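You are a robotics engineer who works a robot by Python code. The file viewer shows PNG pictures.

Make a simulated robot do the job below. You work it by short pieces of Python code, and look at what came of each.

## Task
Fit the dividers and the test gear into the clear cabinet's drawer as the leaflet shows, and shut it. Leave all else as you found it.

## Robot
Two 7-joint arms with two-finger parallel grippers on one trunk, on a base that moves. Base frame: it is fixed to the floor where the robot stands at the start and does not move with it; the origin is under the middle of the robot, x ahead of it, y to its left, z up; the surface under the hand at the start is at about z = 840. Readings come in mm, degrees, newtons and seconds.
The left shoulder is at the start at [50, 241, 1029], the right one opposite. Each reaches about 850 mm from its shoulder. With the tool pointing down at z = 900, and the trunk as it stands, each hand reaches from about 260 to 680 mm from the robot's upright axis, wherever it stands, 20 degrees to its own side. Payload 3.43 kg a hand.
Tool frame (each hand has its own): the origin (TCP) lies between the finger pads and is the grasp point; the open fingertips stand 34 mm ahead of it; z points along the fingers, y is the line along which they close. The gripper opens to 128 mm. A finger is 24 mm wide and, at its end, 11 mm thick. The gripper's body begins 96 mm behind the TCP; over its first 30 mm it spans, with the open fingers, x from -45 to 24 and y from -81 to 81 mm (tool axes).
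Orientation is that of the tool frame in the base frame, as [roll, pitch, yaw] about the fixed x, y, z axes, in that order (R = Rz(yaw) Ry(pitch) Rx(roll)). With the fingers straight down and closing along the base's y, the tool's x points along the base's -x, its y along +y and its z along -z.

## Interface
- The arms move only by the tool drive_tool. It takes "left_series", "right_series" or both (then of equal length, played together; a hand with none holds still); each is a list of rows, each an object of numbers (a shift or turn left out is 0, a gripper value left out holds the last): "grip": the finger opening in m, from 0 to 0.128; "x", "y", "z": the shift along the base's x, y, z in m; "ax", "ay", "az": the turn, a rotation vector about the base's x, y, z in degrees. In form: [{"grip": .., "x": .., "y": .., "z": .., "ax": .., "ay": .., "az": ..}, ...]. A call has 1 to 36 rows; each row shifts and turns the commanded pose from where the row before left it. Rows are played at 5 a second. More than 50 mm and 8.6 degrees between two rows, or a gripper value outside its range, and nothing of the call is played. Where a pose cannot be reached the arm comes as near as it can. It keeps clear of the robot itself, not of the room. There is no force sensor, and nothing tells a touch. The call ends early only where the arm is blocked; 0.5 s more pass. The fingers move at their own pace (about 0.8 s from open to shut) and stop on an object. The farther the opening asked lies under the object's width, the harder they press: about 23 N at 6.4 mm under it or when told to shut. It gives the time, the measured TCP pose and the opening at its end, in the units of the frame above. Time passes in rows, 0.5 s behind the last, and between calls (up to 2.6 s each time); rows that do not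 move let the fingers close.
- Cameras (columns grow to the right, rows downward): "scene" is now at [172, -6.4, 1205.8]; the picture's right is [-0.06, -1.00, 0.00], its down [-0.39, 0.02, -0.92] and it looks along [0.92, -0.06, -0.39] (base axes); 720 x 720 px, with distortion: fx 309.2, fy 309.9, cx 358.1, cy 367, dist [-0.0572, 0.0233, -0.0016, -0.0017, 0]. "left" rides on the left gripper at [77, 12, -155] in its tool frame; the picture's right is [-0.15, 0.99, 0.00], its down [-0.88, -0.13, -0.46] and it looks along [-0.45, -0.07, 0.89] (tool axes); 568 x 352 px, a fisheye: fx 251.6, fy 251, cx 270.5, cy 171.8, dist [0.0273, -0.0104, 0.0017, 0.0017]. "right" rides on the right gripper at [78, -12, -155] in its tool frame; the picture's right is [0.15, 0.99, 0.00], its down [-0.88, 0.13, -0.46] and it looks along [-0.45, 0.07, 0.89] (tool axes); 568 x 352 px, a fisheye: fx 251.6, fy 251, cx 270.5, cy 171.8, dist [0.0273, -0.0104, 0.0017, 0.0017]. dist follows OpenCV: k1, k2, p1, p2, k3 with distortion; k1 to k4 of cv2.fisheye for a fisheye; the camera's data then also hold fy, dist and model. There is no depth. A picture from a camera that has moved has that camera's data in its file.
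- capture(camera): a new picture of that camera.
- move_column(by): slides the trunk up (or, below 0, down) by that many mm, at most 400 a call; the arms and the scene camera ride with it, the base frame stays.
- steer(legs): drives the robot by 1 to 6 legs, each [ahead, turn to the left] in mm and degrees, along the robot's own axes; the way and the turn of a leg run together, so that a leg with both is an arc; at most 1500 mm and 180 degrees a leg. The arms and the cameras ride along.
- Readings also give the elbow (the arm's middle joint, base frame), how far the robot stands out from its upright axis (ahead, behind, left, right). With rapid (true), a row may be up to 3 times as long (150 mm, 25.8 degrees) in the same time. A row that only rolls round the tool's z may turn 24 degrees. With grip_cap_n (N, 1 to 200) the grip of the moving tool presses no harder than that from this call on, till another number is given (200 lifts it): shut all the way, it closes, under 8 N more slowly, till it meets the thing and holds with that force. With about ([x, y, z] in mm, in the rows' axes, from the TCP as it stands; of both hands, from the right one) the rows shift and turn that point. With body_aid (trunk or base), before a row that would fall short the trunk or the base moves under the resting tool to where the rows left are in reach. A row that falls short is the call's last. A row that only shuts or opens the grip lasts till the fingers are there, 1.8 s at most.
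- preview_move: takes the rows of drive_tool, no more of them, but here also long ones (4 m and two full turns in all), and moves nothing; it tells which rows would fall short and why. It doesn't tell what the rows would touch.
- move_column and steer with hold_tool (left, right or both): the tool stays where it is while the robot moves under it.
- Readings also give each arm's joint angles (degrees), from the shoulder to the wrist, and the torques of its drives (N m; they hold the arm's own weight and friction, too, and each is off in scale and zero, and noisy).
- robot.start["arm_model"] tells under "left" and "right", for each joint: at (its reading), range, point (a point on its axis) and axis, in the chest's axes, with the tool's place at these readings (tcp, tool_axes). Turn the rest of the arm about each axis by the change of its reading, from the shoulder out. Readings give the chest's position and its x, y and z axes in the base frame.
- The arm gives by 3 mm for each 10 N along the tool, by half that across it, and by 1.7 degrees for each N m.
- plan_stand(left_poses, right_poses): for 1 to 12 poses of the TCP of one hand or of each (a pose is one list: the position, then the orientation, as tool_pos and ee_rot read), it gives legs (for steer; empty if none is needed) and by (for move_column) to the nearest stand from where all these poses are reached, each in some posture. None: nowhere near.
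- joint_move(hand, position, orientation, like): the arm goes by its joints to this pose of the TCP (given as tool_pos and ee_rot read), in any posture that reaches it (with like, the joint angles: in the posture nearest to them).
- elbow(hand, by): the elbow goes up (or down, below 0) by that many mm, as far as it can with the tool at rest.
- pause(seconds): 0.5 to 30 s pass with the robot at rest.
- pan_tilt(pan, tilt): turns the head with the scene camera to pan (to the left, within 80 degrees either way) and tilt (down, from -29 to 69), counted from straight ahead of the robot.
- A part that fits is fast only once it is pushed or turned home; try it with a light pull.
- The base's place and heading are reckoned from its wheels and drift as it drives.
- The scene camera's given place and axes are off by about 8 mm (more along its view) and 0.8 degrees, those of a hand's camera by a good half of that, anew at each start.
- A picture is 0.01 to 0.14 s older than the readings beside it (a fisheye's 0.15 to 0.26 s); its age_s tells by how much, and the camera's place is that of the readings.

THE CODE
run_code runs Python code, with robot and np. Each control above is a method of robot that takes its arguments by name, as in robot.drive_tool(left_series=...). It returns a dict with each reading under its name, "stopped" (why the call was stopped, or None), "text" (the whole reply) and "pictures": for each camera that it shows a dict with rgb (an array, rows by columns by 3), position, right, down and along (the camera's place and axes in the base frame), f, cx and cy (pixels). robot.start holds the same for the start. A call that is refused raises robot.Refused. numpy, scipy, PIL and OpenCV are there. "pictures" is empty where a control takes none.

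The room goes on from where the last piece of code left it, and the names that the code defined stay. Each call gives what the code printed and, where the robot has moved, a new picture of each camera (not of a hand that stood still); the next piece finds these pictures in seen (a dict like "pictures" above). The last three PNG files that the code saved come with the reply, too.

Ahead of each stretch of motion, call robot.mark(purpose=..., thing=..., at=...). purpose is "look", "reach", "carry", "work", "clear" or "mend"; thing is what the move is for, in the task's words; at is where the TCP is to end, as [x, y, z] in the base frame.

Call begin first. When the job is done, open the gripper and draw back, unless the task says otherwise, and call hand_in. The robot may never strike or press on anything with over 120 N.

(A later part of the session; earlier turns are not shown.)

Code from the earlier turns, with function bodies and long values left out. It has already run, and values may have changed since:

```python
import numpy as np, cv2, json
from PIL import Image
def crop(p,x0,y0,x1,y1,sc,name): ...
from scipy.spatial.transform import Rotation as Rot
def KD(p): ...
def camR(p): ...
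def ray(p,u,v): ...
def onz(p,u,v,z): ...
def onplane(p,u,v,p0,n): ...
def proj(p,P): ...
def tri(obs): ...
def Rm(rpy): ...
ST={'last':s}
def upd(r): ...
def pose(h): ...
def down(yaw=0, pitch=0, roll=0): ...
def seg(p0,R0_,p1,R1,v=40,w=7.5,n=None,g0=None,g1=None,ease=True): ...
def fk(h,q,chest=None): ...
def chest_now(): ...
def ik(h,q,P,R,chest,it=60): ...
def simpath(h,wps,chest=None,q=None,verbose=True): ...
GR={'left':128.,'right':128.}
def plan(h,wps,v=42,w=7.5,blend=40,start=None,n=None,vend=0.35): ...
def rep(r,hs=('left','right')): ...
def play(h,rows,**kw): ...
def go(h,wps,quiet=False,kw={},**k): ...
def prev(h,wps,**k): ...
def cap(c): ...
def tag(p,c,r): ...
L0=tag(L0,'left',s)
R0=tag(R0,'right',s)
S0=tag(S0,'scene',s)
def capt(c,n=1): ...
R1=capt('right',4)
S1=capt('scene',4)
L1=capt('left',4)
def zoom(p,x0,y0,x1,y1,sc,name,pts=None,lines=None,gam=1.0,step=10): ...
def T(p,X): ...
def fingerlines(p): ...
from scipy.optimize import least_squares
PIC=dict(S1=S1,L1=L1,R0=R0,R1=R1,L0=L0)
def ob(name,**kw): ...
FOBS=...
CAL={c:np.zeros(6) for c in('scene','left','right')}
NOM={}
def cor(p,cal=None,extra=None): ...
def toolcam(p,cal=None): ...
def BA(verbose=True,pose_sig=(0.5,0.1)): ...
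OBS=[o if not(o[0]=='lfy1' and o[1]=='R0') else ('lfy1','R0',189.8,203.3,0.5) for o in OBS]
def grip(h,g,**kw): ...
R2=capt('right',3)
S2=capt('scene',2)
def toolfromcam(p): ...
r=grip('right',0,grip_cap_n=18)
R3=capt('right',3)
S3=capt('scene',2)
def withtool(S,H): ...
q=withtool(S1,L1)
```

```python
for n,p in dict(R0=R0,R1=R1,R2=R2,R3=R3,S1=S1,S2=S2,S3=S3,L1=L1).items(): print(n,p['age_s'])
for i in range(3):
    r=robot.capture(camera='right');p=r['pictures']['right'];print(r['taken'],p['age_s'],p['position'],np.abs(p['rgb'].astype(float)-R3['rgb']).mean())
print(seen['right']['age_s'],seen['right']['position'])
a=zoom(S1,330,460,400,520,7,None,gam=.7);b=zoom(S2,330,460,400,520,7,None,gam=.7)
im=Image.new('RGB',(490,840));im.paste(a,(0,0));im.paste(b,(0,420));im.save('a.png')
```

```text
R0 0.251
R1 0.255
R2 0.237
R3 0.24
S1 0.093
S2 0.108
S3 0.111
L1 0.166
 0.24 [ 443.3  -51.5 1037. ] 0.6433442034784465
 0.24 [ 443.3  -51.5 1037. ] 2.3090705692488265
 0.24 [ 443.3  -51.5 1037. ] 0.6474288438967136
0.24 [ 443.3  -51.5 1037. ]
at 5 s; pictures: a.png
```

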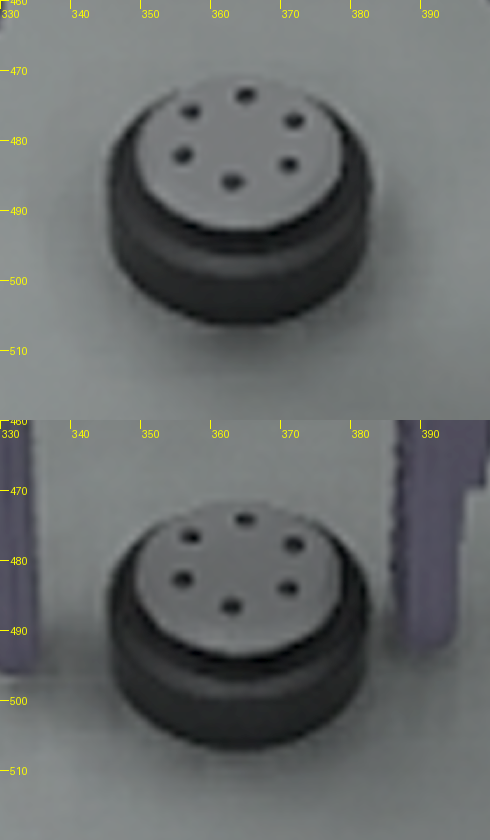

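```python
def plan2(h,wps,settle=0,**k):
    rows,g=plan(h,wps,**k)
    # avoid grip steps under 3 mm: give the value in few big steps
    if any('grip' in r for r in rows):
        gs=[r['grip']*1000 for r in rows]; last=GR[h]
        for i,r in enumerate(rows):
            fut=gs[min(i+1,len(gs)-1)]
            if abs(fut-gs[-1])<4.0: fut=gs[-1]
            if abs(fut-last)>=3.5: last=fut; r['grip']=fut/1000
            else: r.pop('grip')
        g=last
    rows+= [dict(x=0.0) for _ in range(settle)]
    return rows,g
def go(h,wps,quiet=False,kw={},settle=2,**k):
    rows,g=plan2(h,wps,settle=settle,**k); r=play(h,rows,**kw); GR[h]=g
    if not quiet or r.get('stopped'): rep(r,(h,)); print('  err',np.array(r[h+'_tool_pos'])-np.array(wps[-1][0]),len(rows),'rows')
    return r
robot.mark(purpose='carry',thing='wheel, set aside out of the way of the drawer',at=[472,-195,882])
r=go('right',[([520,-40,915],down()),([474,-190,915],down()),([472,-195,882],down())],v=36,blend=18,settle=1)
robot.mark(purpose='clear',thing='wheel',at=[472,-195,940])
r=grip('right',76)
R4=capt('right',2);S4=capt('scene',2)
```

```text
right pos [472.8, -195.3, 881.8] rot [179.9, 0.0, -179.9] open 56.2 elbow [289.0, -429.8, 1097.6] q [106.2, 41.2, -95.8, 96.9, -77.3, 93.4, -124.7]
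t 6.8 chest [-0.6, -0.0, 1029.0] out [520.0, 280.0, 496.0, 495.0]
  err [ 0.8 -0.3 -0.2] 9 rows
right opening 76.4 [472.7, -195.3, 881.7] None
at 8 s; pictures: scene, right
```

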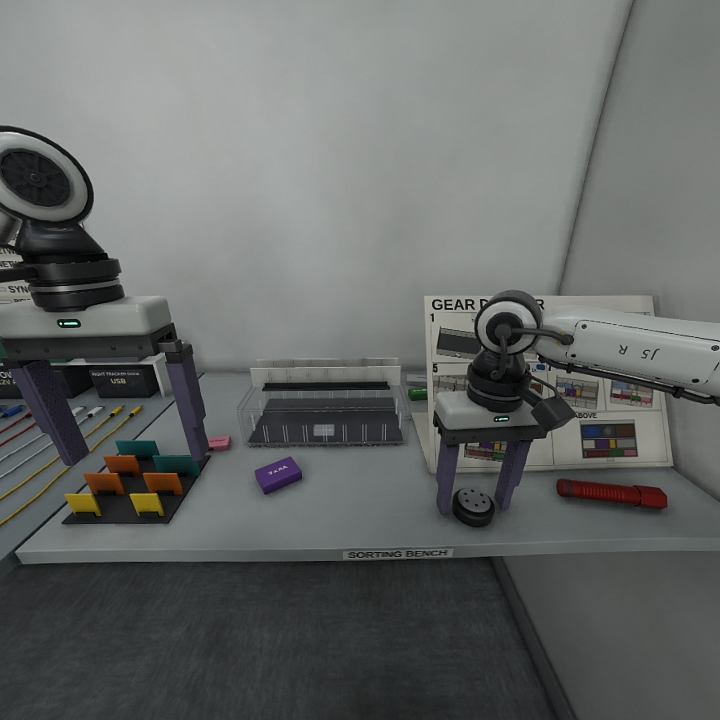

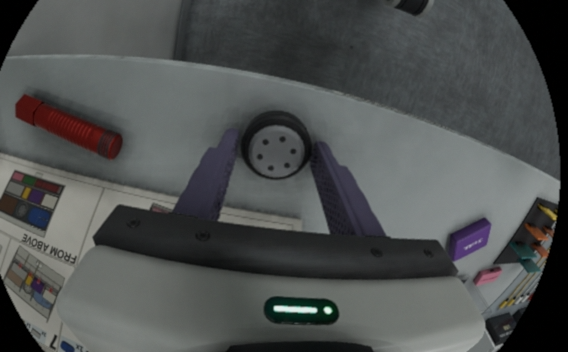

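```python
zoom(R3,350,160,440,240,9,'a.png',gam=0.7)
zoom(S4,230,345,440,505,5.5,'b.png',gam=0.7)
zoom(L0,140,150,280,260,8,'c.png',gam=0.7)
```

```text
at 8 s; pictures: a.png, b.png, c.png
```

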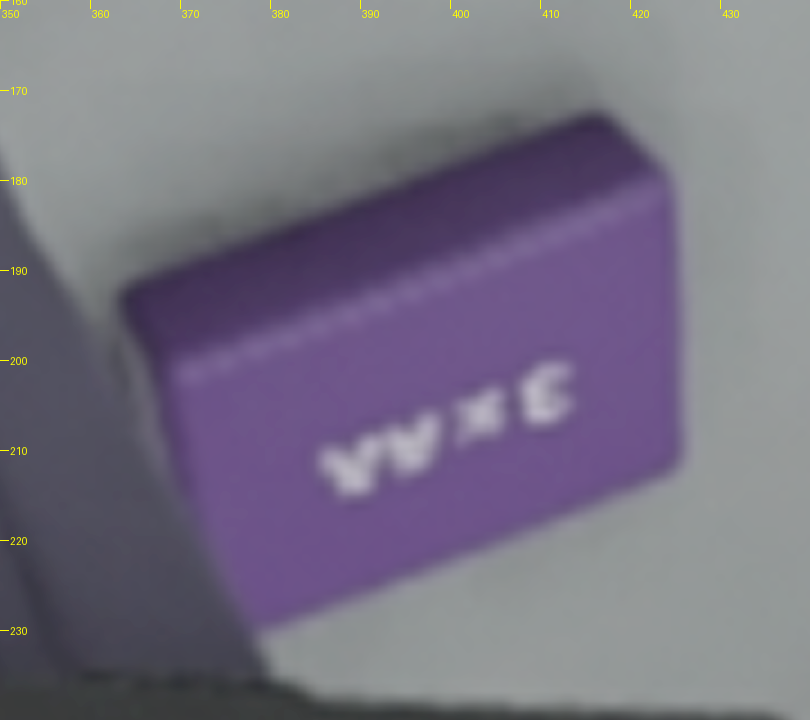

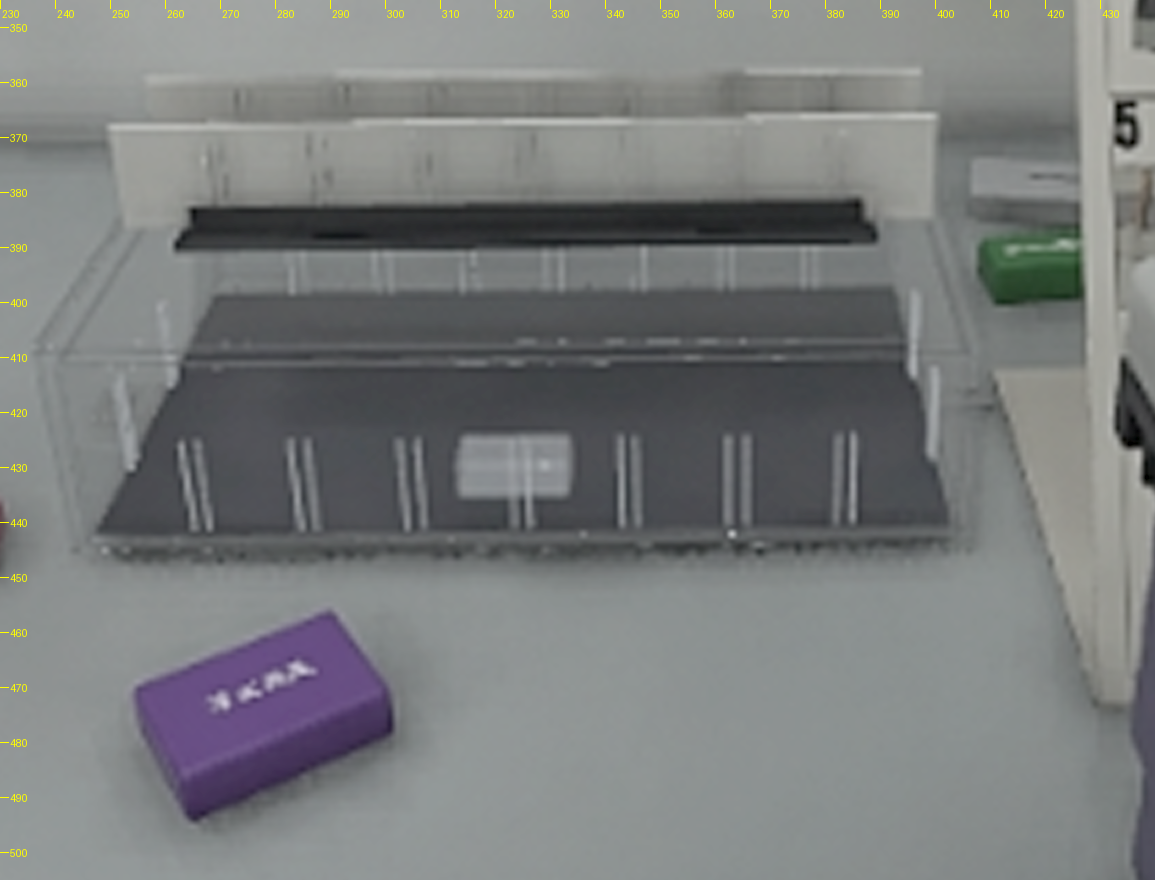

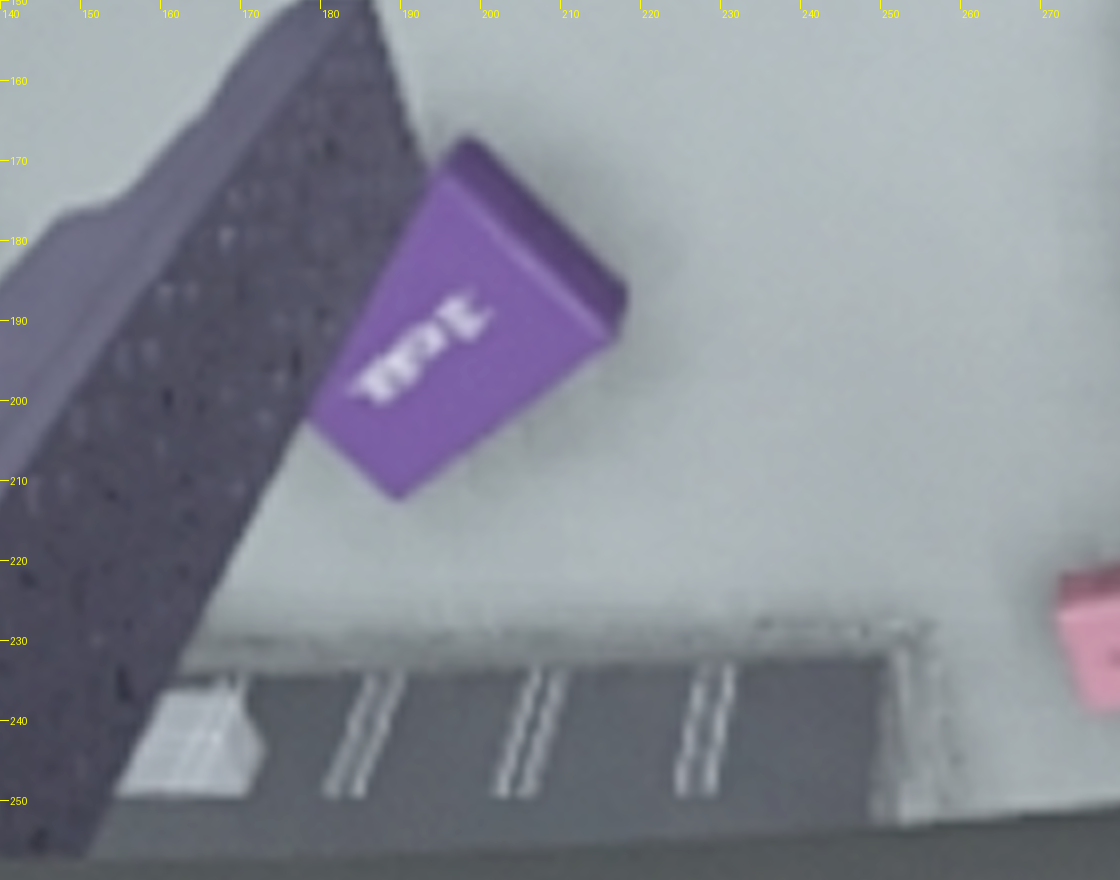

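```python
PIC.update(R3=R3,S4=S4,S0=S0,S3=S3,R4=R4)
ob('pA',S4=(263.3,485.3),R3=(424.7,179.5),L0=(195.3,171.3));ob('pB',S4=(254.2,470),R3=(426,211.7),L0=(217,192.5))
ob('pC',S4=(290,455.8),R3=(377.5,230.7),L0=(189.7,212.8));ob('pD',S4=(301.3,469.5),R3=(368.8,201.3))
ob('pAb',S4=(265.2,494.5),R3=(416.7,171.8),L0=(198.7,166.5));ob('pDb',S4=(301.7,478.3),R3=(363,192.3))
ob('dFL',S4=(247.3,441.8),L0=(251.3,232))
ob('rib1a',S4=(262.6,425.3),L0=(228.8,249.3));ob('rib1b',S4=(265.8,425.3),L0=(225.3,249.3))
ob('rib3a',S4=(302.3,424.8),L0=(184.7,249.5));ob('rib3b',S4=(305.7,424.8),L0=(181.3,249.5))
ob('hTB',S4=(313.6,424),L0=(170.8,249.5));ob('hBF',S4=(313.4,435.3),L0=(169.7,236))
SF=[('S0','R0',1,-1,554,461.3),('S0','R0',-1,-1,540,447.7),('S0','R0',1,1,431.3,469.7),('S1','L1',1,1,72.5,465),('S1','L1',-1,1,88.5,451),('S1','L1',1,-1,191.5,459.5),('S1','R1',-1,-1,397,448.5),('S1','R1',1,1,330,464)]
PSIG={'R1':(3,0.15),'R2':(1.2,.1)}
def BA(verbose=True,pose_sig=(0.6,0.1),show=None):
    names=sorted({o[0] for o in OBS}); pics=sorted({o[1] for o in OBS}|{a[0] for a in SF})
    X0=np.array([tri([(cor(PIC[o[1]]),o[2],o[3]) for o in OBS if o[0]==n])[0] for n in names])
    idx={n:i for i,n in enumerate(names)}
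    byp={k:[o for o in OBS if o[1]==k] for k in pics}
    sig=np.array([np.repeat(PSIG.get(k,pose_sig),3) for k in pics])
    def unpack(x):
        cal=dict(scene=x[:6],left=x[6:12],right=x[12:18]); f=x[18:21]; E=x[21:21+6*len(pics)].reshape(-1,6); X=x[21+6*len(pics):].reshape(-1,3)
        return cal,f,E,X
    def res(x):
        cal,f,E,X=unpack(x); out=[];Q={}
        for j,k in enumerate(pics):
            q=Q[k]=cor(PIC[k],cal,E[j]); o=byp[k]
            if not o: continue
            uv=proj(q,X[[idx[a[0]] for a in o]]); out.append(((uv-[[a[2],a[3]] for a in o])/np.array([[a[4]] for a in o])).ravel())
        TC={c:toolcam(PIC[k],cal) for c,k in(('left','L0'),('right','R0'))}
        for k,sx,sy,u,v in FOBS:
            p=PIC[k]; out.append((proj(TC[p['cam']],[sx*f[0],sy*(p['open']/2+f[2]),f[1]])[0]-[u,v])/0.6)
        for ks,kh,sx,sy,u,v in SF:
            p=PIC[kh];a,b=toolfromcam(p); out.append((proj(Q[ks],a+b@[sx*f[0],sy*(p['open']/2+f[2]),f[1]])[0]-[u,v])/1.0)
        out.append(cal['scene']/[5,5,8,.6,.6,.6]);out.append(cal['left']/[3,3,5,.4,.4,.4]);out.append(cal['right']/[3,3,5,.4,.4,.4])
        out.append((f-[12,34,0])/[1,.5,.4]); out.append((E/sig).ravel())
        return np.concatenate(out)
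    x0=np.r_[CAL['scene'],CAL['left'],CAL['right'],12,34,0,np.zeros(6*len(pics)),X0.ravel()]
    sol=least_squares(res,x0,loss='soft_l1',f_scale=2,max_nfev=25)
    cal,f,E,X=unpack(sol.x); CAL.update({k:v.copy() for k,v in cal.items()})
    sd=np.sqrt(np.diag(np.linalg.inv(sol.jac.T@sol.jac)))
    PT={n:X[idx[n]] for n in names}
    global EX; EX={k:E[j] for j,k in enumerate(pics)}
    if verbose:
        with np.printoptions(precision=2):
            print('rms',np.sqrt(np.mean(sol.fun**2)),'finger',f)
            for i,c in enumerate(('scene','left','right')): print(c,CAL[c],'sd',sd[6*i:6*i+6])
            for j,k in enumerate(pics): print(k,E[j])
        S=sd[21+6*len(pics):].reshape(-1,3)
        for n in names:
            e=[(o[1],np.round(proj(cor(PIC[o[1]],cal,E[pics.index(o[1])]),PT[n])[0]-[o[2],o[3]],1).tolist()) for o in OBS if o[0]==n]
            e=[a for a in e if np.abs(a[1]).max()>0.7]
            if show is None or e or any(n.startswith(x) for x in show): print(n,PT[n],S[idx[n]],e)
    return PT
PT=BA()
```

```text
rms 0.4658862036603279 finger [11.22 34.01  0.4 ]
scene [ 6.64  2.37 -2.61 -0.6   0.17  0.44] sd [1.48 1.94 1.26 0.29 0.17 0.14]
left [ 2.15  0.45  8.59 -0.32  0.03 -0.09] sd [0.9  1.04 1.14 0.26 0.22 0.13]
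right [-4.36  2.91 -5.48 -0.27  0.16 -0.16] sd [0.79 1.   1.23 0.26 0.2  0.13]
L0 [ 0.12  0.01 -0.01 -0.03  0.    0.02]
L1 [ 0.22  0.05 -0.11  0.01 -0.04  0.02]
R0 [ 0.08  0.13  0.02  0.01 -0.01  0.04]
R1 [-3.53 -5.44  1.91 -0.    0.02 -0.06]
R2 [-0.3   0.28 -0.1   0.01  0.01  0.  ]
R3 [-0.05 -0.12  0.19  0.   -0.01 -0.  ]
S0 [ 0.01 -0.09  0.08 -0.02 -0.01 -0.01]
S1 [-0.03 -0.03 -0.07  0.01  0.04 -0.  ]
S4 [-0.01  0.05 -0.03  0.02 -0.01  0.01]
dFL [646.2 163.  849.7] [2.4 1.1 2.7] []
h0 [530.6 -46.3 866. ] [1.1 0.6 1.6] []
h1 [522.1 -55.9 865.8] [1.1 0.6 1.7] []
h2 [509.3 -53.4 866.3] [1.  0.6 1.7] []
h3 [505.2 -41.1 866.3] [1.  0.6 1.6] []
h4 [513.7 -31.5 866.1] [1.  0.6 1.6] []
h5 [526.3 -34.  866.3] [1.1 0.6 1.6] []
hBF [619.8  37.3 876.8] [1.9 1.1 2.2] []
hTB [636.7  37.  889.7] [2.  1.1 2.2] []
lfy1 [ 560.9 -269.   879.8] [1.8 1.5 2.4] []
lfy2 [ 548.4 -469.2  879.7] [2.4 3.4 3.2] []
o1L [533.9 284.  883.5] [1.4 1.2 1.9] []
o1R [532.7 232.7 882.4] [1.3 0.9 1.7] []
pA [524.4 107.  857.8] [1.  0.8 1.6] [('L0', [0.1, 0.8])]
pAb [524.8 107.2 840.3] [1.  0.8 1.6] []
pB [561.5 129.3 856.7] [1.1 0.9 1.6] []
pC [589.4  77.4 859. ] [1.3 0.9 1.8] [('S4', [-0.9, 0.2])]
pD [554.4  53.5 859.7] [1.6 1.2 2.2] []
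pDb [556.6  55.  839.6] [1.6 1.2 2.4] []
rib1a [647.1 130.1 884.6] [2.2 1.  2.4] []
rib1b [647.1 124.5 884.2] [2.2 1.  2.3] []
rib3a [642.4  58.1 884.9] [2.1 1.1 2.2] []
rib3b [642.4  52.  884.6] [2.1 1.1 2.2] []
rkBR [622.  224.2 841.1] [1.9 1.1 2.2] []
rkFL [488.3 380.9 840.9] [1.6 1.9 2.5] []
rkFR [480.5 232.2 840.6] [1.2 0.9 1.8] []
t1L [574.  290.1 883.3] [1.7 1.3 2. ] []
t1R [571.7 222.4 881.9] [1.5 0.9 1.9] []
t2L [619.4 378.4 881. ] [2.8 2.8 2.7] []
t2R [615.  309.4 882.4] [2.  1.5 2.2] []
y1L [493.9 279.2 884.7] [1.3 1.1 2. ] []
y1R [493.1 242.1 883.4] [1.2 0.9 1.8] []
at 8 s; pictures: none, as the robot has not moved
```

```python
def go2(wl,wr,settle=2,kl={},kr={},kw={}):
    a,_=plan('left',wl,**kl);b,_=plan('right',wr,**kr); n=max(len(a),len(b))
    a,gl=plan2('left',wl,settle=settle,n=n,**kl);b,gr=plan2('right',wr,settle=settle,n=n,**kr)
    while len(a)<len(b):a.append(dict(x=0.))
    while len(b)<len(a):b.append(dict(x=0.))
    for i in range(0,len(a),36):
        r=upd(robot.drive_tool(left_series=a[i:i+36],right_series=b[i:i+36],**kw))
        if r.get('stopped'):break
    GR['left']=gl;GR['right']=gr;rep(r);print('err',np.array(r['left_tool_pos'])-wl[-1][0],np.array(r['right_tool_pos'])-wr[-1][0],len(a));return r
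q=cor(S4)
a,b=onz(q,247.3,441.8,849.5),onz(q,402.5,440.6,849.5);print(a,b,np.degrees(np.arctan2(a[0]-b[0],a[1]-b[1])),np.linalg.norm(a-b))
c,d=onz(q,269,398.7,849.5),onz(q,392.5,397.2,849.5);print(c,d,np.linalg.norm(c-d),(c+d-a-b)/2)
print('handle',onz(q,333.6,423.8,889.7),onz(q,333.8,435.2,876.8))
pc=np.mean([PT[k] for k in('pA','pB','pC','pD')],0);print(pc)
simpath('left',[([pc[0]-5,pc[1]+5,930],down(29.5)),([pc[0],pc[1],880],down(29.5))])
simpath('right',[([472,-195,935],down()),([510,-140,965],down(-3,20))])
```

```text
[645.9 162.9 849.5] [ 628.7 -124.9  849.5] 3.4208856131705248 288.23599856312563
[807.  153.5 849.5] [ 792.  -133.8  849.5] 287.7178230925531 [162.2  -9.2   0. ]
handle [634.3   1.1 889.7] [618.1   1.2 876.8]
[557.4  91.8 858.3]
[552.4  96.8 930. ] q [ 102.2   15.3  -84.4   63.    96.7 -103.2   78.5] elbow [ 346.3  303.9 1095.3] ymin 304 err 0.0 0.0
[557.4  91.8 880. ] q [ 97.7  15.6 -86.3  64.7  94.3 -98.4  79.2] elbow [ 350.5  305.2 1070.8] ymin 304 err 0.0 0.0
[ 472. -195.  935.] q [ 111.    39.7  -93.3   93.2  -73.3   99.1 -125.6] elbow [ 284.4 -423.8 1117.7] ymin -430 err 0.0 0.0
[ 510. -140.  965.] q [ 115.    34.3  -93.1   99.5  -86.4   90.  -112.1] elbow [ 292.2 -399.3 1140.8] ymin -422 err 0.0 0.0
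at 8 s; pictures: none, as the robot has not moved
```

```python
robot.mark(purpose='reach',thing='purple battery box that lies in the way of the drawer',at=[pc[0],pc[1],880])
r=go2([([pc[0]-4,pc[1]+4,935],down(29.5),82),([pc[0],pc[1],880],down(29.5),82)],
      [([472,-195,935],down(),76),([510,-150,965],down(-3.4,20),60)],kl=dict(v=36,blend=25),kr=dict(blend=20))
L2=capt('left',3);R5=capt('right',3);S5=capt('scene',2)
q=cor(L2);zoom(q,170,80,390,240,5,'a.png',lines=fingerlines(q),pts=[PT[k] for k in('pA','pB','pC','pD','pAb','pDb')],gam=0.7)
```

```text
left pos [556.8, 91.5, 879.0] rot [-179.8, 0.2, -150.4] open 81.7 elbow [348.9, 305.5, 1094.5] q [103.0, 15.7, -95.7, 65.2, 102.1, -93.1, 78.8]
right pos [509.7, -149.6, 966.8] rot [179.8, 20.0, 176.3] open 60.1 elbow [289.4, -406.9, 1141.6] q [115.8, 35.8, -93.6, 100.1, -85.9, 89.9, -112.5]
t 9.7 chest [-0.5, -0.5, 1027.8] out [610.0, 280.0, 372.0, 468.0]
err [-0.6 -0.3 -1. ] [-0.3  0.4  1.8] 10
at 10 s; pictures: scene, right, left, a.png
```

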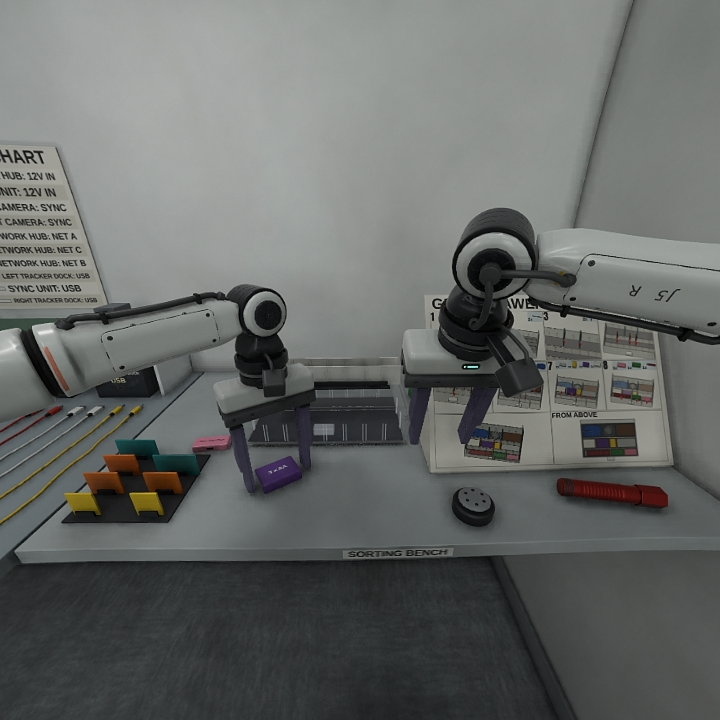

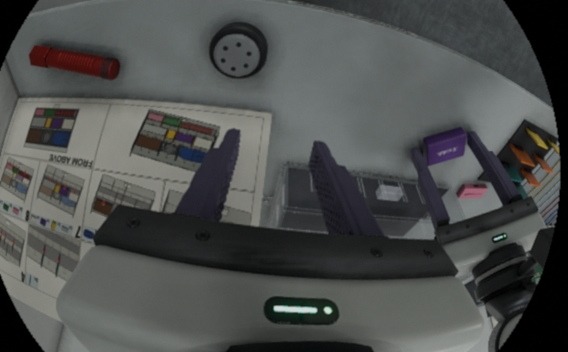

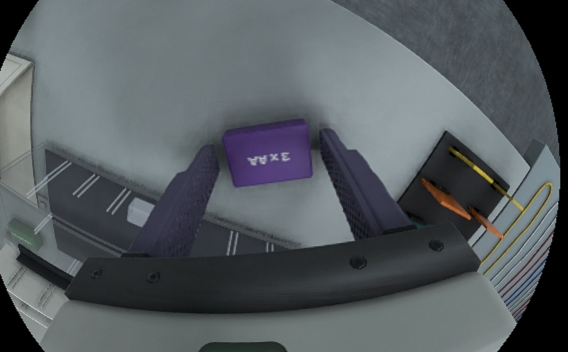

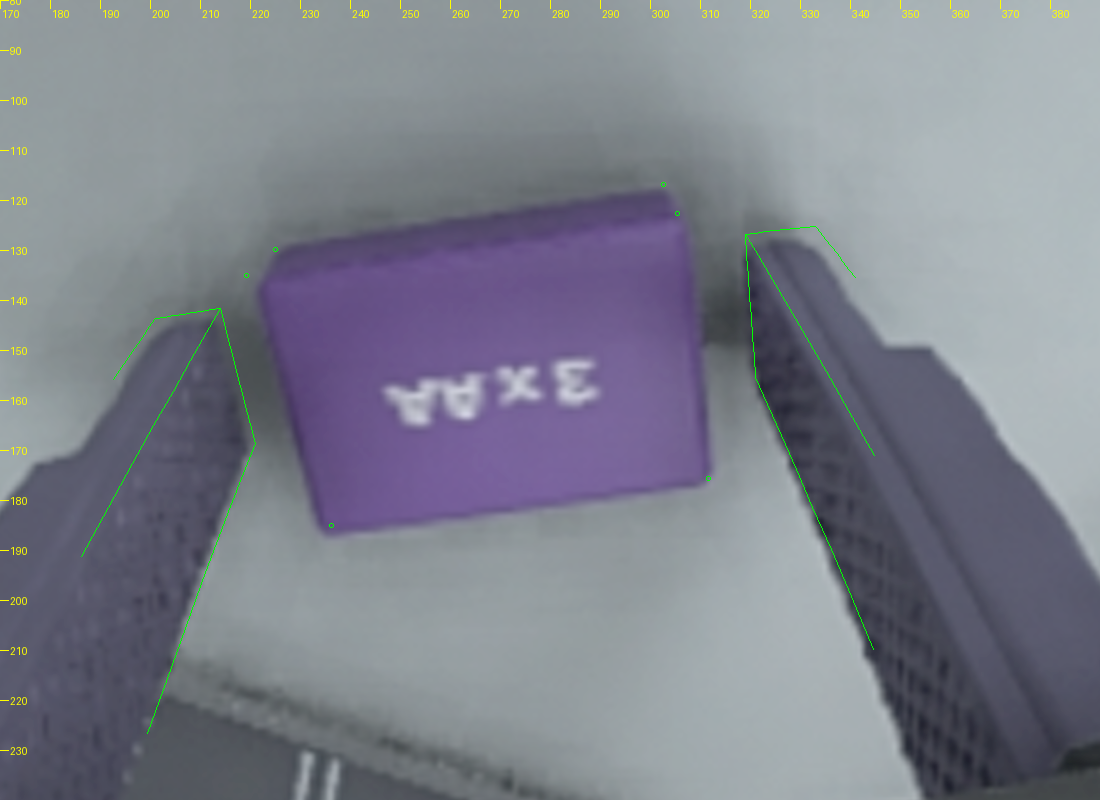

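```python
zoom(L2,0,120,180,320,5.5,'a.png',gam=0.7)
zoom(R5,255,140,440,250,6,'b.png',gam=0.7)
zoom(R5,0,90,200,330,4.5,'c.png',gam=0.8)
```

```text
at 10 s; pictures: a.png, b.png, c.png
```

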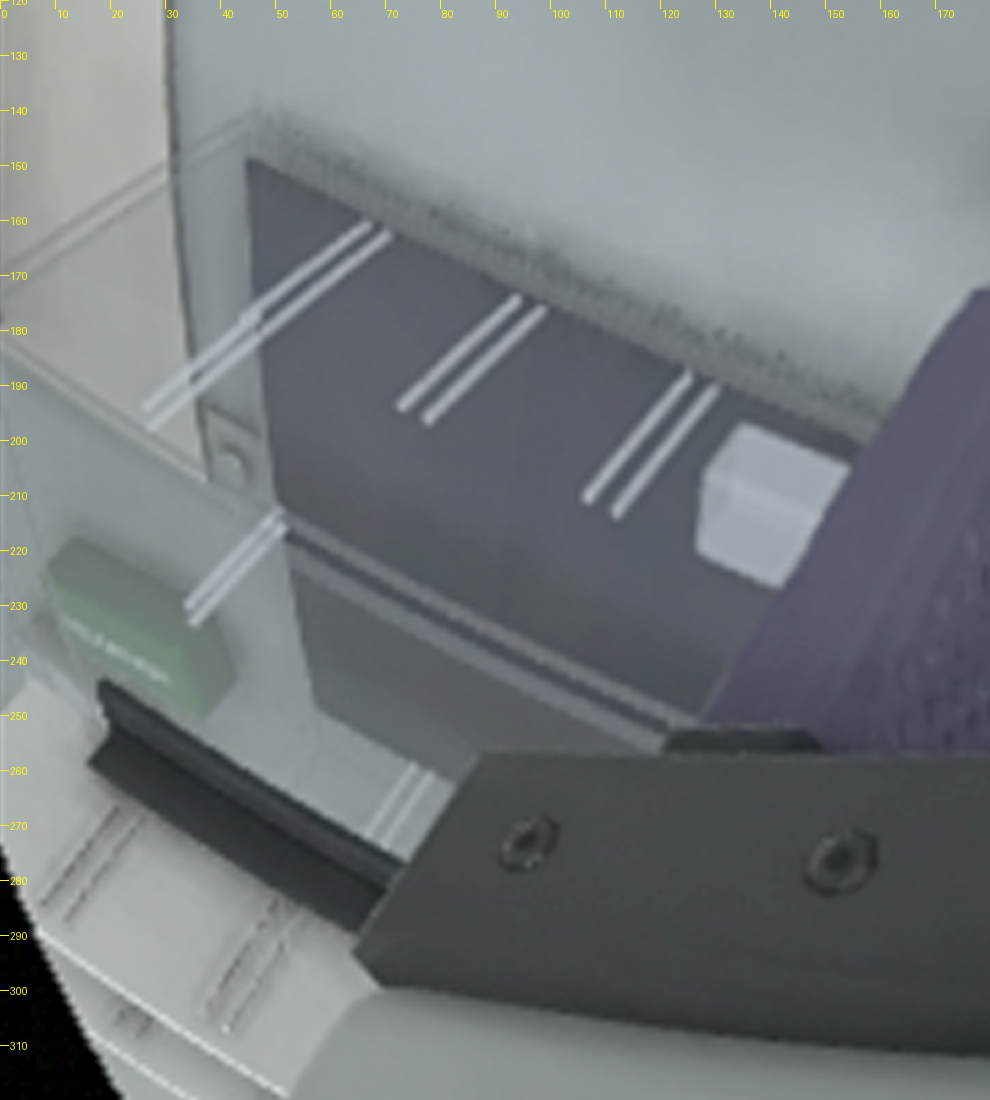

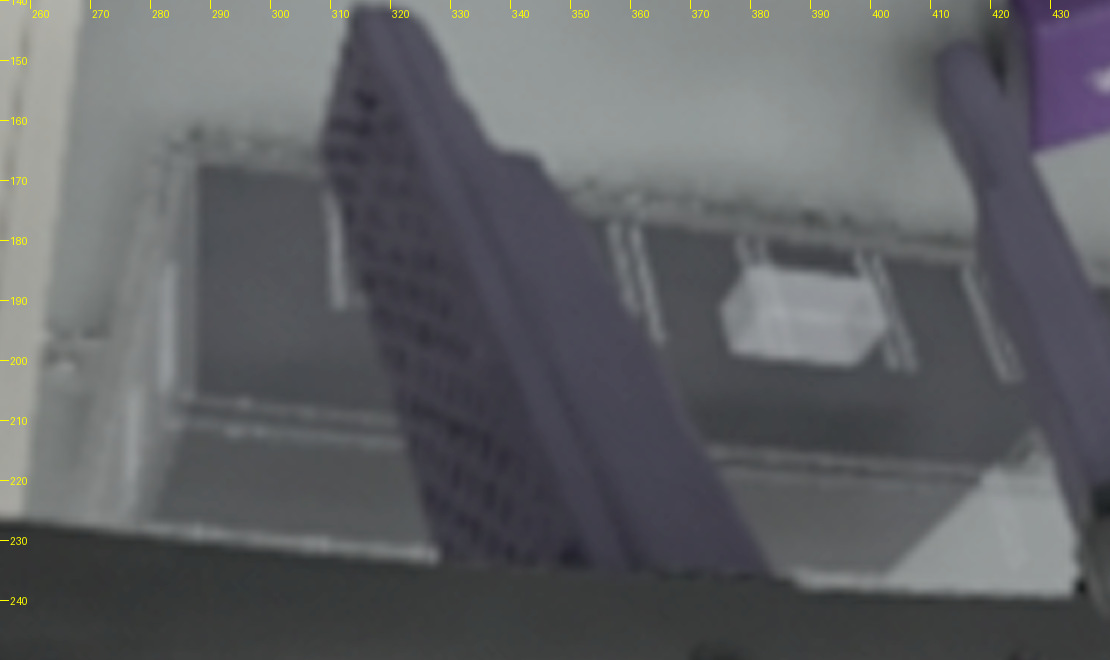

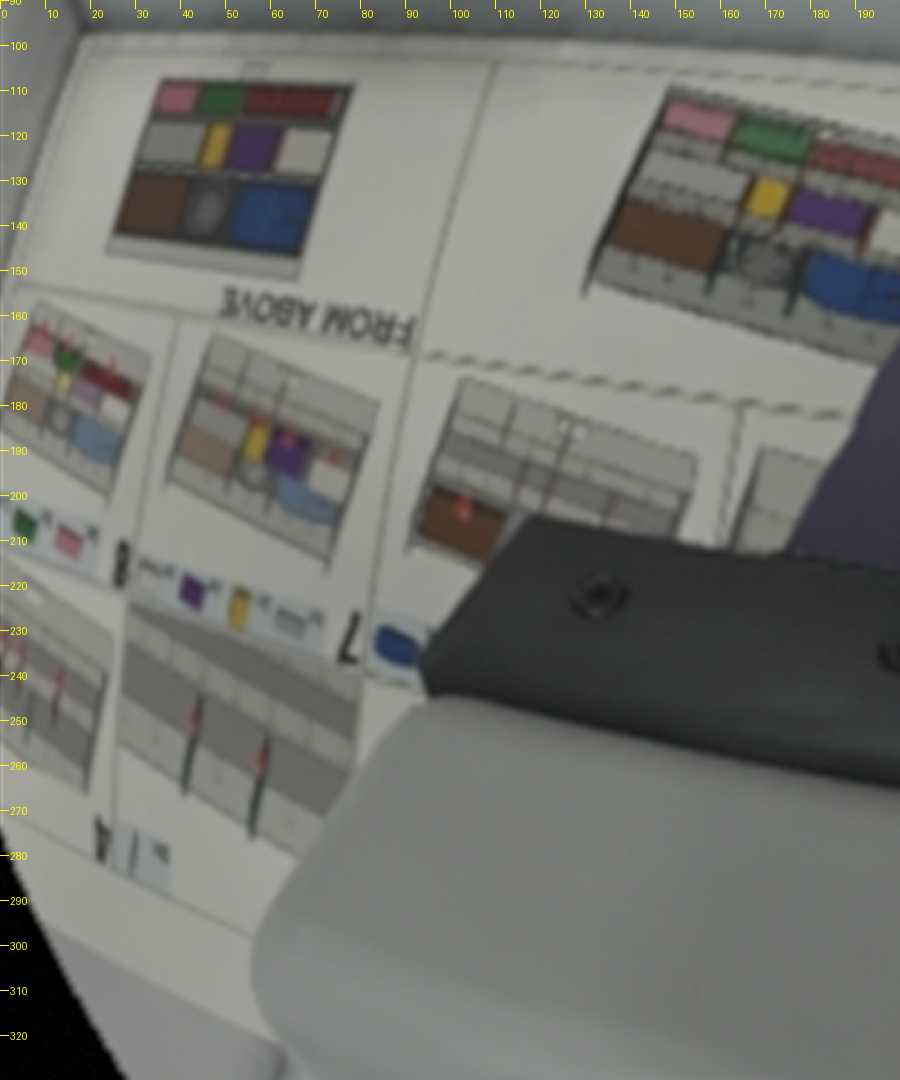

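```python
PIC.update(L2=L2,R5=R5,S5=S5)
ob('dFR',S4=(402.5,440.6),L2=(44.5,148.3),R5=(287.7,167.3));ob('dBR',S4=(392.5,397.2),L2=(57.6,248.7,.8))
ob('hTBR',S4=(333.6,423.8),L2=(126.5,220.3),R5=(376.7,199));ob('hBFR',S4=(333.8,435.2),L2=(135,196.3),R5=(379.5,184));ob('hTFR',L2=(127.8,204.5),R5=(375,191.7))
ob('hTB',R5=(397.5,201.2));ob('hBF',R5=(400.5,186.3))
ob('rib7b',L2=(26,194.5),S4=(385,423.8));ob('rib7a',L2=(27.3,197.8),S4=(382.3,423.8))
ob('rib6b',L2=(73,194.2),S4=(365.6,424.1));ob('rib6a',L2=(77.7,196.7),S4=(362.4,424.1))
ob('rib5b',L2=(106.7,211.2),S4=(345.6,424.2));ob('rib5a',L2=(112,213.8),S4=(342.7,424.2),R5=(365,197))
ob('pA',L2=(305.7,123.5));ob('pB',L2=(312.5,176.8));ob('pC',L2=(234.3,187));ob('pD',L2=(221.5,136.5))
FOBS+=[('L2',1,-1,213.3,143),('L2',-1,-1,220.3,168.5),('L2',1,1,319.3,128),('L2',-1,1,321.5,155.5)]
PT=BA(show=['h','rib','d','p'])
r=grip('left',0,grip_cap_n=18)
```

```text
rms 1.8513324135275941 finger [11.34 33.94  0.46]
scene [ 6.34  2.54 -2.97 -0.54  0.19  0.42] sd [1.43 1.78 1.18 0.25 0.17 0.14]
left [ 1.47 -0.31  8.32 -0.53  0.16 -0.05] sd [0.74 0.85 1.06 0.23 0.2  0.12]
right [-4.49  2.91 -5.97 -0.28  0.2  -0.16] sd [0.76 0.94 1.14 0.24 0.18 0.12]
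L0 [ 0.14  0.07  0.   -0.03  0.    0.03]
L1 [ 0.12  0.05 -0.16 -0.   -0.01  0.03]
L2 [-0.04 -0.19 -0.09  0.02 -0.01 -0.02]
R0 [ 0.12  0.04  0.02 -0.   -0.02  0.02]
R1 [-3.28 -5.31  1.69 -0.02  0.02 -0.07]
R2 [-0.12  0.35 -0.11  0.01  0.    0.  ]
R3 [ 0.16 -0.28  0.3  -0.   -0.03 -0.04]
R5 [-0.24  0.22 -0.1   0.01  0.03  0.05]
S0 [-0.02 -0.1   0.05 -0.02 -0.   -0.01]
S1 [-0.01 -0.06 -0.16  0.03  0.04 -0.02]
S4 [-0.    0.08  0.08 -0.01 -0.02  0.02]
dBR [ 797.2 -134.5  847.2] [5.  2.2 3.4] []
dFL [646.8 163.2 850.1] [2.2 0.9 2.4] []
dFR [ 632.2 -125.4  848.1] [1.5 0.9 1.7] []
h0 [530.8 -46.2 866. ] [1.  0.6 1.6] []
h1 [522.3 -55.9 865.9] [1.1 0.6 1.6] []
h2 [509.4 -53.4 866.4] [1.  0.6 1.6] []
h3 [505.4 -41.  866.3] [0.9 0.5 1.5] []
h4 [513.9 -31.4 866.2] [1.  0.5 1.5] []
h5 [526.5 -33.9 866.4] [1.  0.5 1.5] []
hBF [620.6  37.2 876.4] [1.3 0.8 1.6] []
hBFR [620.2   2.1 875.5] [1.3 0.7 1.6] []
hTB [637.7  36.8 889.6] [1.4 0.8 1.5] []
hTBR [636.1   1.6 888.8] [1.4 0.7 1.6] []
hTFR [628.2  -2.1 879.7] [1.4 0.7 1.7] [('R5', [0.2, -1.7])]
pA [524.8 107.  858. ] [0.7 0.6 1.4] []
pAb [525.3 107.4 840.5] [0.9 0.7 1.4] []
pB [562.  129.7 857. ] [0.9 0.7 1.4] []
pC [590.7  76.7 859.4] [1.2 0.7 1.7] [('R3', [-1.1, 1.1]), ('L2', [1.1, -0.4])]
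pD [555.4  54.5 858.5] [0.9 0.6 1.6] []
pDb [557.1  55.1 839.7] [1.5 1.  2.2] []
rib1a [647.4 130.3 885.2] [2.1 0.9 2.1] []
rib1b [647.4 124.6 884.8] [2.  0.9 2.1] []
rib3a [642.8  58.3 885.5] [1.9 0.9 2. ] []
rib3b [642.7  52.1 885.2] [1.9 0.9 2. ] []
rib5a [639.9 -14.4 884.4] [1.4 0.7 1.6] []
rib5b [639.9 -19.9 884.1] [2.2 1.1 2.2] []
rib6a [637.6 -50.4 884.4] [2.  1.2 2. ] []
rib6b [637.9 -56.3 883.8] [1.9 1.2 2. ] []
rib7a [634.8 -86.  912.7] [1.8 1.3 1.7] [('S4', [0.1, -12.8])]
rib7b [635.8 -91.1 909.6] [1.8 1.3 1.7] [('S4', [0.1, -11.7])]
left opening 63.6 [556.9, 91.7, 879.1] None
at 11 s; pictures: scene, left
```

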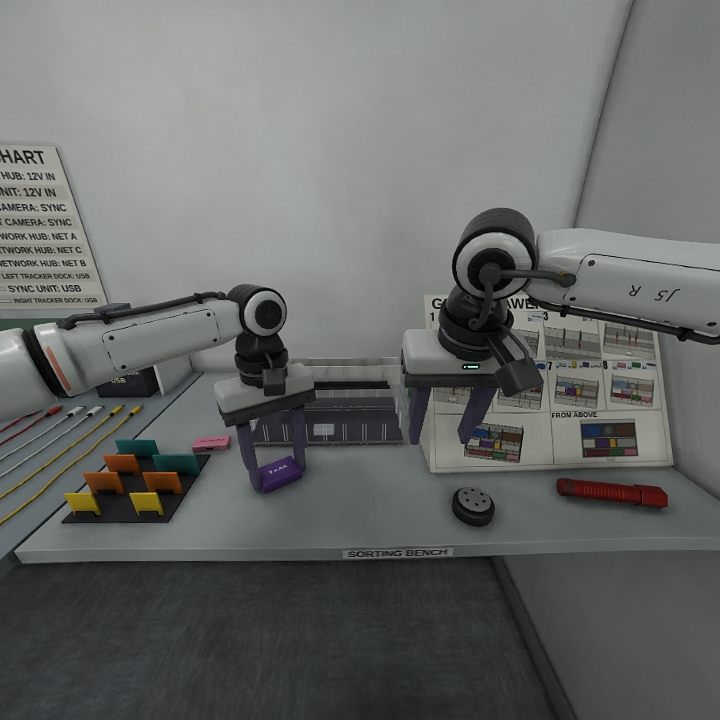

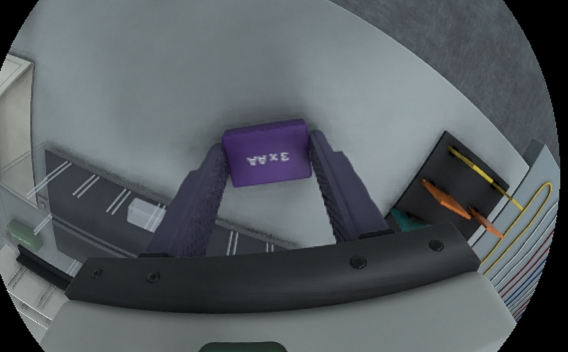

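```python
OBS=[o for o in OBS if o[0] not in('rib7a','rib7b','hTFR')]
YAW=-3.4
ex=np.array([np.cos(np.radians(YAW)),np.sin(np.radians(YAW)),0]);ey=np.array([-ex[1],ex[0],0]);ez=np.array([0,0,1.])
hc=np.array([628.6,19.5,882.5])
Rh=down(YAW,25); Ph=hc-19.5*ex+ez*(909-882.5)
print(Ph)
simpath('right',[(Ph-30*ex+25*ez,Rh),(Ph,Rh),(Ph-175*ex,Rh)])
simpath('left',[([555,100,945],down(25)),([535,300,965],down(0))])
robot.mark(purpose='reach',thing="handle of the cabinet's drawer (left hand carries the purple box out of the way)",at=Ph.tolist())
r=go2([([555,100,940],down(27)),([535,300,965],down(0))],
      [([530,-100,960],down(YAW,22),56),(Ph-28*ex+22*ez,Rh,56),(Ph,Rh,56)],kl=dict(v=38,blend=30),kr=dict(v=30,blend=20))
L3=capt('left',3);R6=capt('right',3);S6=capt('scene',2)
def box(c,d,yaw=0):
    R=Rot.from_euler('z',yaw,degrees=True).as_matrix(); c=np.array(c,float); h=np.array(d)/2
    V=lambda a,b,e:c+R@(h*[a,b,e])
    L=[[V(-1,-1,e),V(1,-1,e),V(1,1,e),V(-1,1,e),V(-1,-1,e)] for e in(-1,1)]
    return L+[[V(a,b,-1),V(a,b,1)] for a in(-1,1) for b in(-1,1)]
q=cor(R6);zoom(q,190,90,370,230,6,'a.png',lines=box(hc,[17,35,13],YAW),gam=0.8)
```

```text
[609.1  20.7 909. ]
[579.2  22.4 934. ] q [ 109.9    3.1  -96.5   70.3  -93.1   83.3 -109.2] elbow [ 342.4 -238.6 1131.3] ymin -395 err 0.0 0.0
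[609.1  20.7 909. ] q [ 106.5    0.9  -98.1   63.1  -94.6   80.1 -113.7] elbow [ 347.9 -226.7 1113. ] ymin -238 err 0.0 0.0
[434.4  31.  909. ] q [113.5   7.5 -94.9 103.3 -92.4  86.9 -81. ] elbow [ 334.3 -262.5 1149.9] ymin -263 err 0.0 0.0
[555. 100. 945.] q [ 108.4   14.9  -93.1   60.7  104.8 -100.1   71.7] elbow [ 338.9  300.9 1123.2] ymin 301 err 0.0 0.0
[535. 300. 965.] q [ 111.    41.6  -92.4   71.3  101.5 -105.9   31. ] elbow [ 278.7  431.4 1115. ] ymin 315 err 0.0 0.0
left pos [534.5, 299.2, 964.0] rot [-179.8, 0.0, 179.8] open 3.1 elbow [279.0, 431.0, 1116.1] q [111.1, 41.5, -92.1, 71.1, 101.4, -106.2, 30.8]
right pos [608.8, 19.0, 908.8] rot [-179.6, 25.1, 176.8] open 56.2 elbow [348.8, -230.3, 1112.1] q [106.7, 1.1, -98.0, 63.4, -94.7, 80.5, -113.7]
t 13.8 chest [0.2, 0.6, 1025.8] out [636.0, 280.0, 493.0, 294.0]
err [-0.5 -0.8 -1. ] [-0.3 -1.7 -0.2] 11
at 14 s; pictures: scene, right, left, a.png
```

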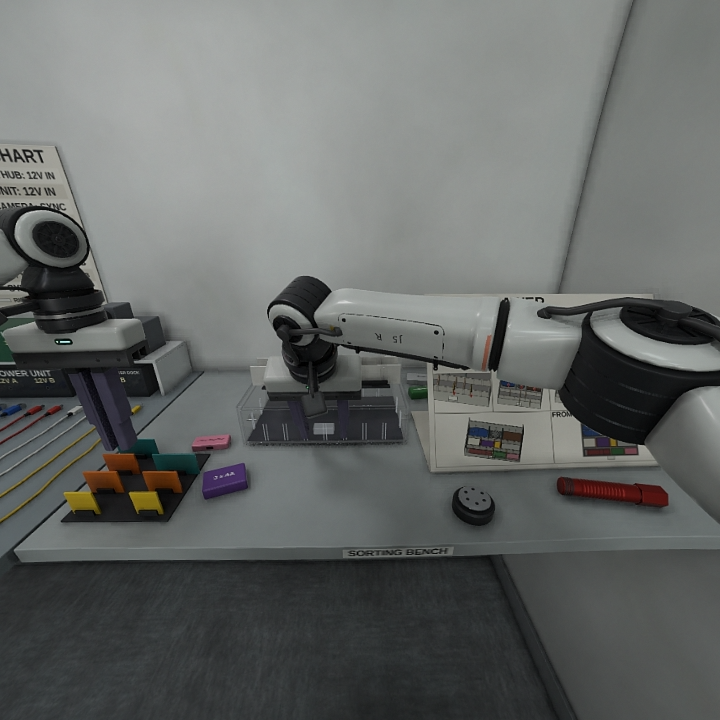

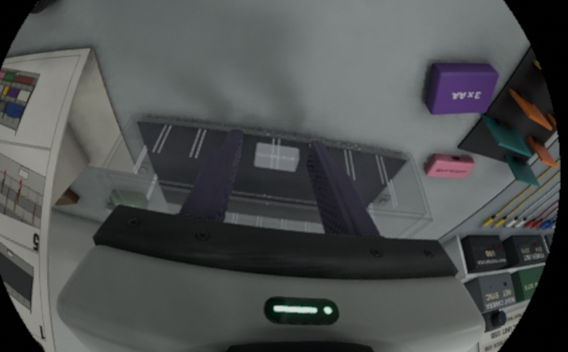

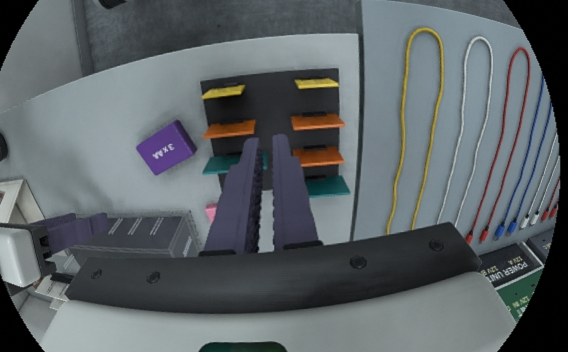

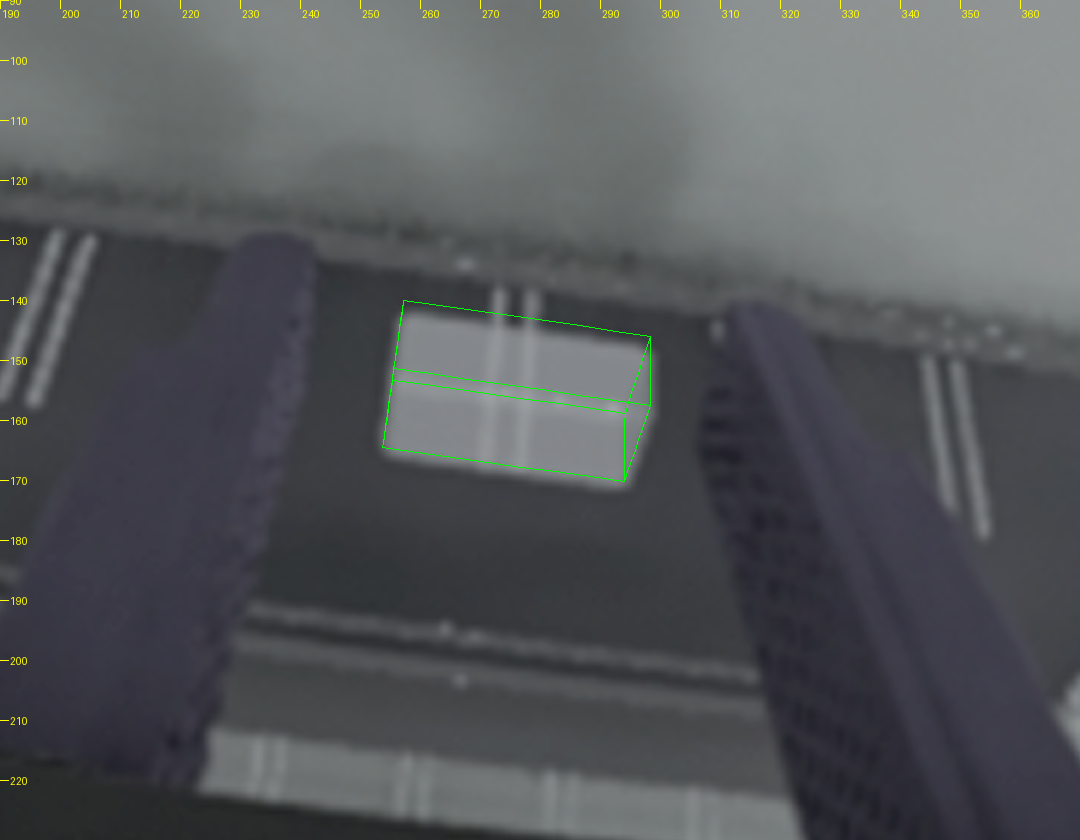

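```python
zoom(R6,410,45,520,190,7,'a.png',gam=0.7)
zoom(L3,125,105,225,190,10,'b.png',gam=0.7)
zoom(S6,185,425,265,510,10,'c.png',gam=0.7)
print(ST['last']['text'])
```

```text
clock: 13.8
left_tool_pos: [534.5, 299.2, 964.0]
left_ee_rot: [-179.8, 0.0, 179.8]
left_opening: 3.1
left_joint angles: [111.1, 41.5, -92.1, 71.1, 101.4, -106.2, 30.8]
left_joint torques: [13.79, -3.73, 6.5, -1.8, -0.11, -0.11, 0.06]
left_elbow: [279.0, 431.0, 1116.1]
right_tool_pos: [608.8, 19.0, 908.8]
right_ee_rot: [-179.6, 25.1, 176.8]
right_opening: 56.2
right_joint angles: [106.7, 1.1, -98.0, 63.4, -94.7, 80.5, -113.7]
right_joint torques: [14.59, 1.89, 5.91, -0.74, -0.59, -0.16, 0.09]
right_elbow: [348.8, -230.3, 1112.1]
left joints allow a turn about the tool's z of: [200.0, -140.0]
right joints allow a turn about the tool's z of: [290.0, -50.0]
trunk travel left (down, up): [-200.0, 201.0]
robot x, y, heading: [1.2, -1.5, -0.1]
stands out: [636.0, 280.0, 493.0, 294.0]
chest position: [0.2, 0.6, 1025.8]
chest axes: [[1.0, 0.0, 0.0], [0.0, 1.0, -0.0001], [0.0, 0.0001, 1.0]]
head pan, tilt: [-3.6, 23.2]
at 14 s; pictures: a.png, b.png, c.png
```

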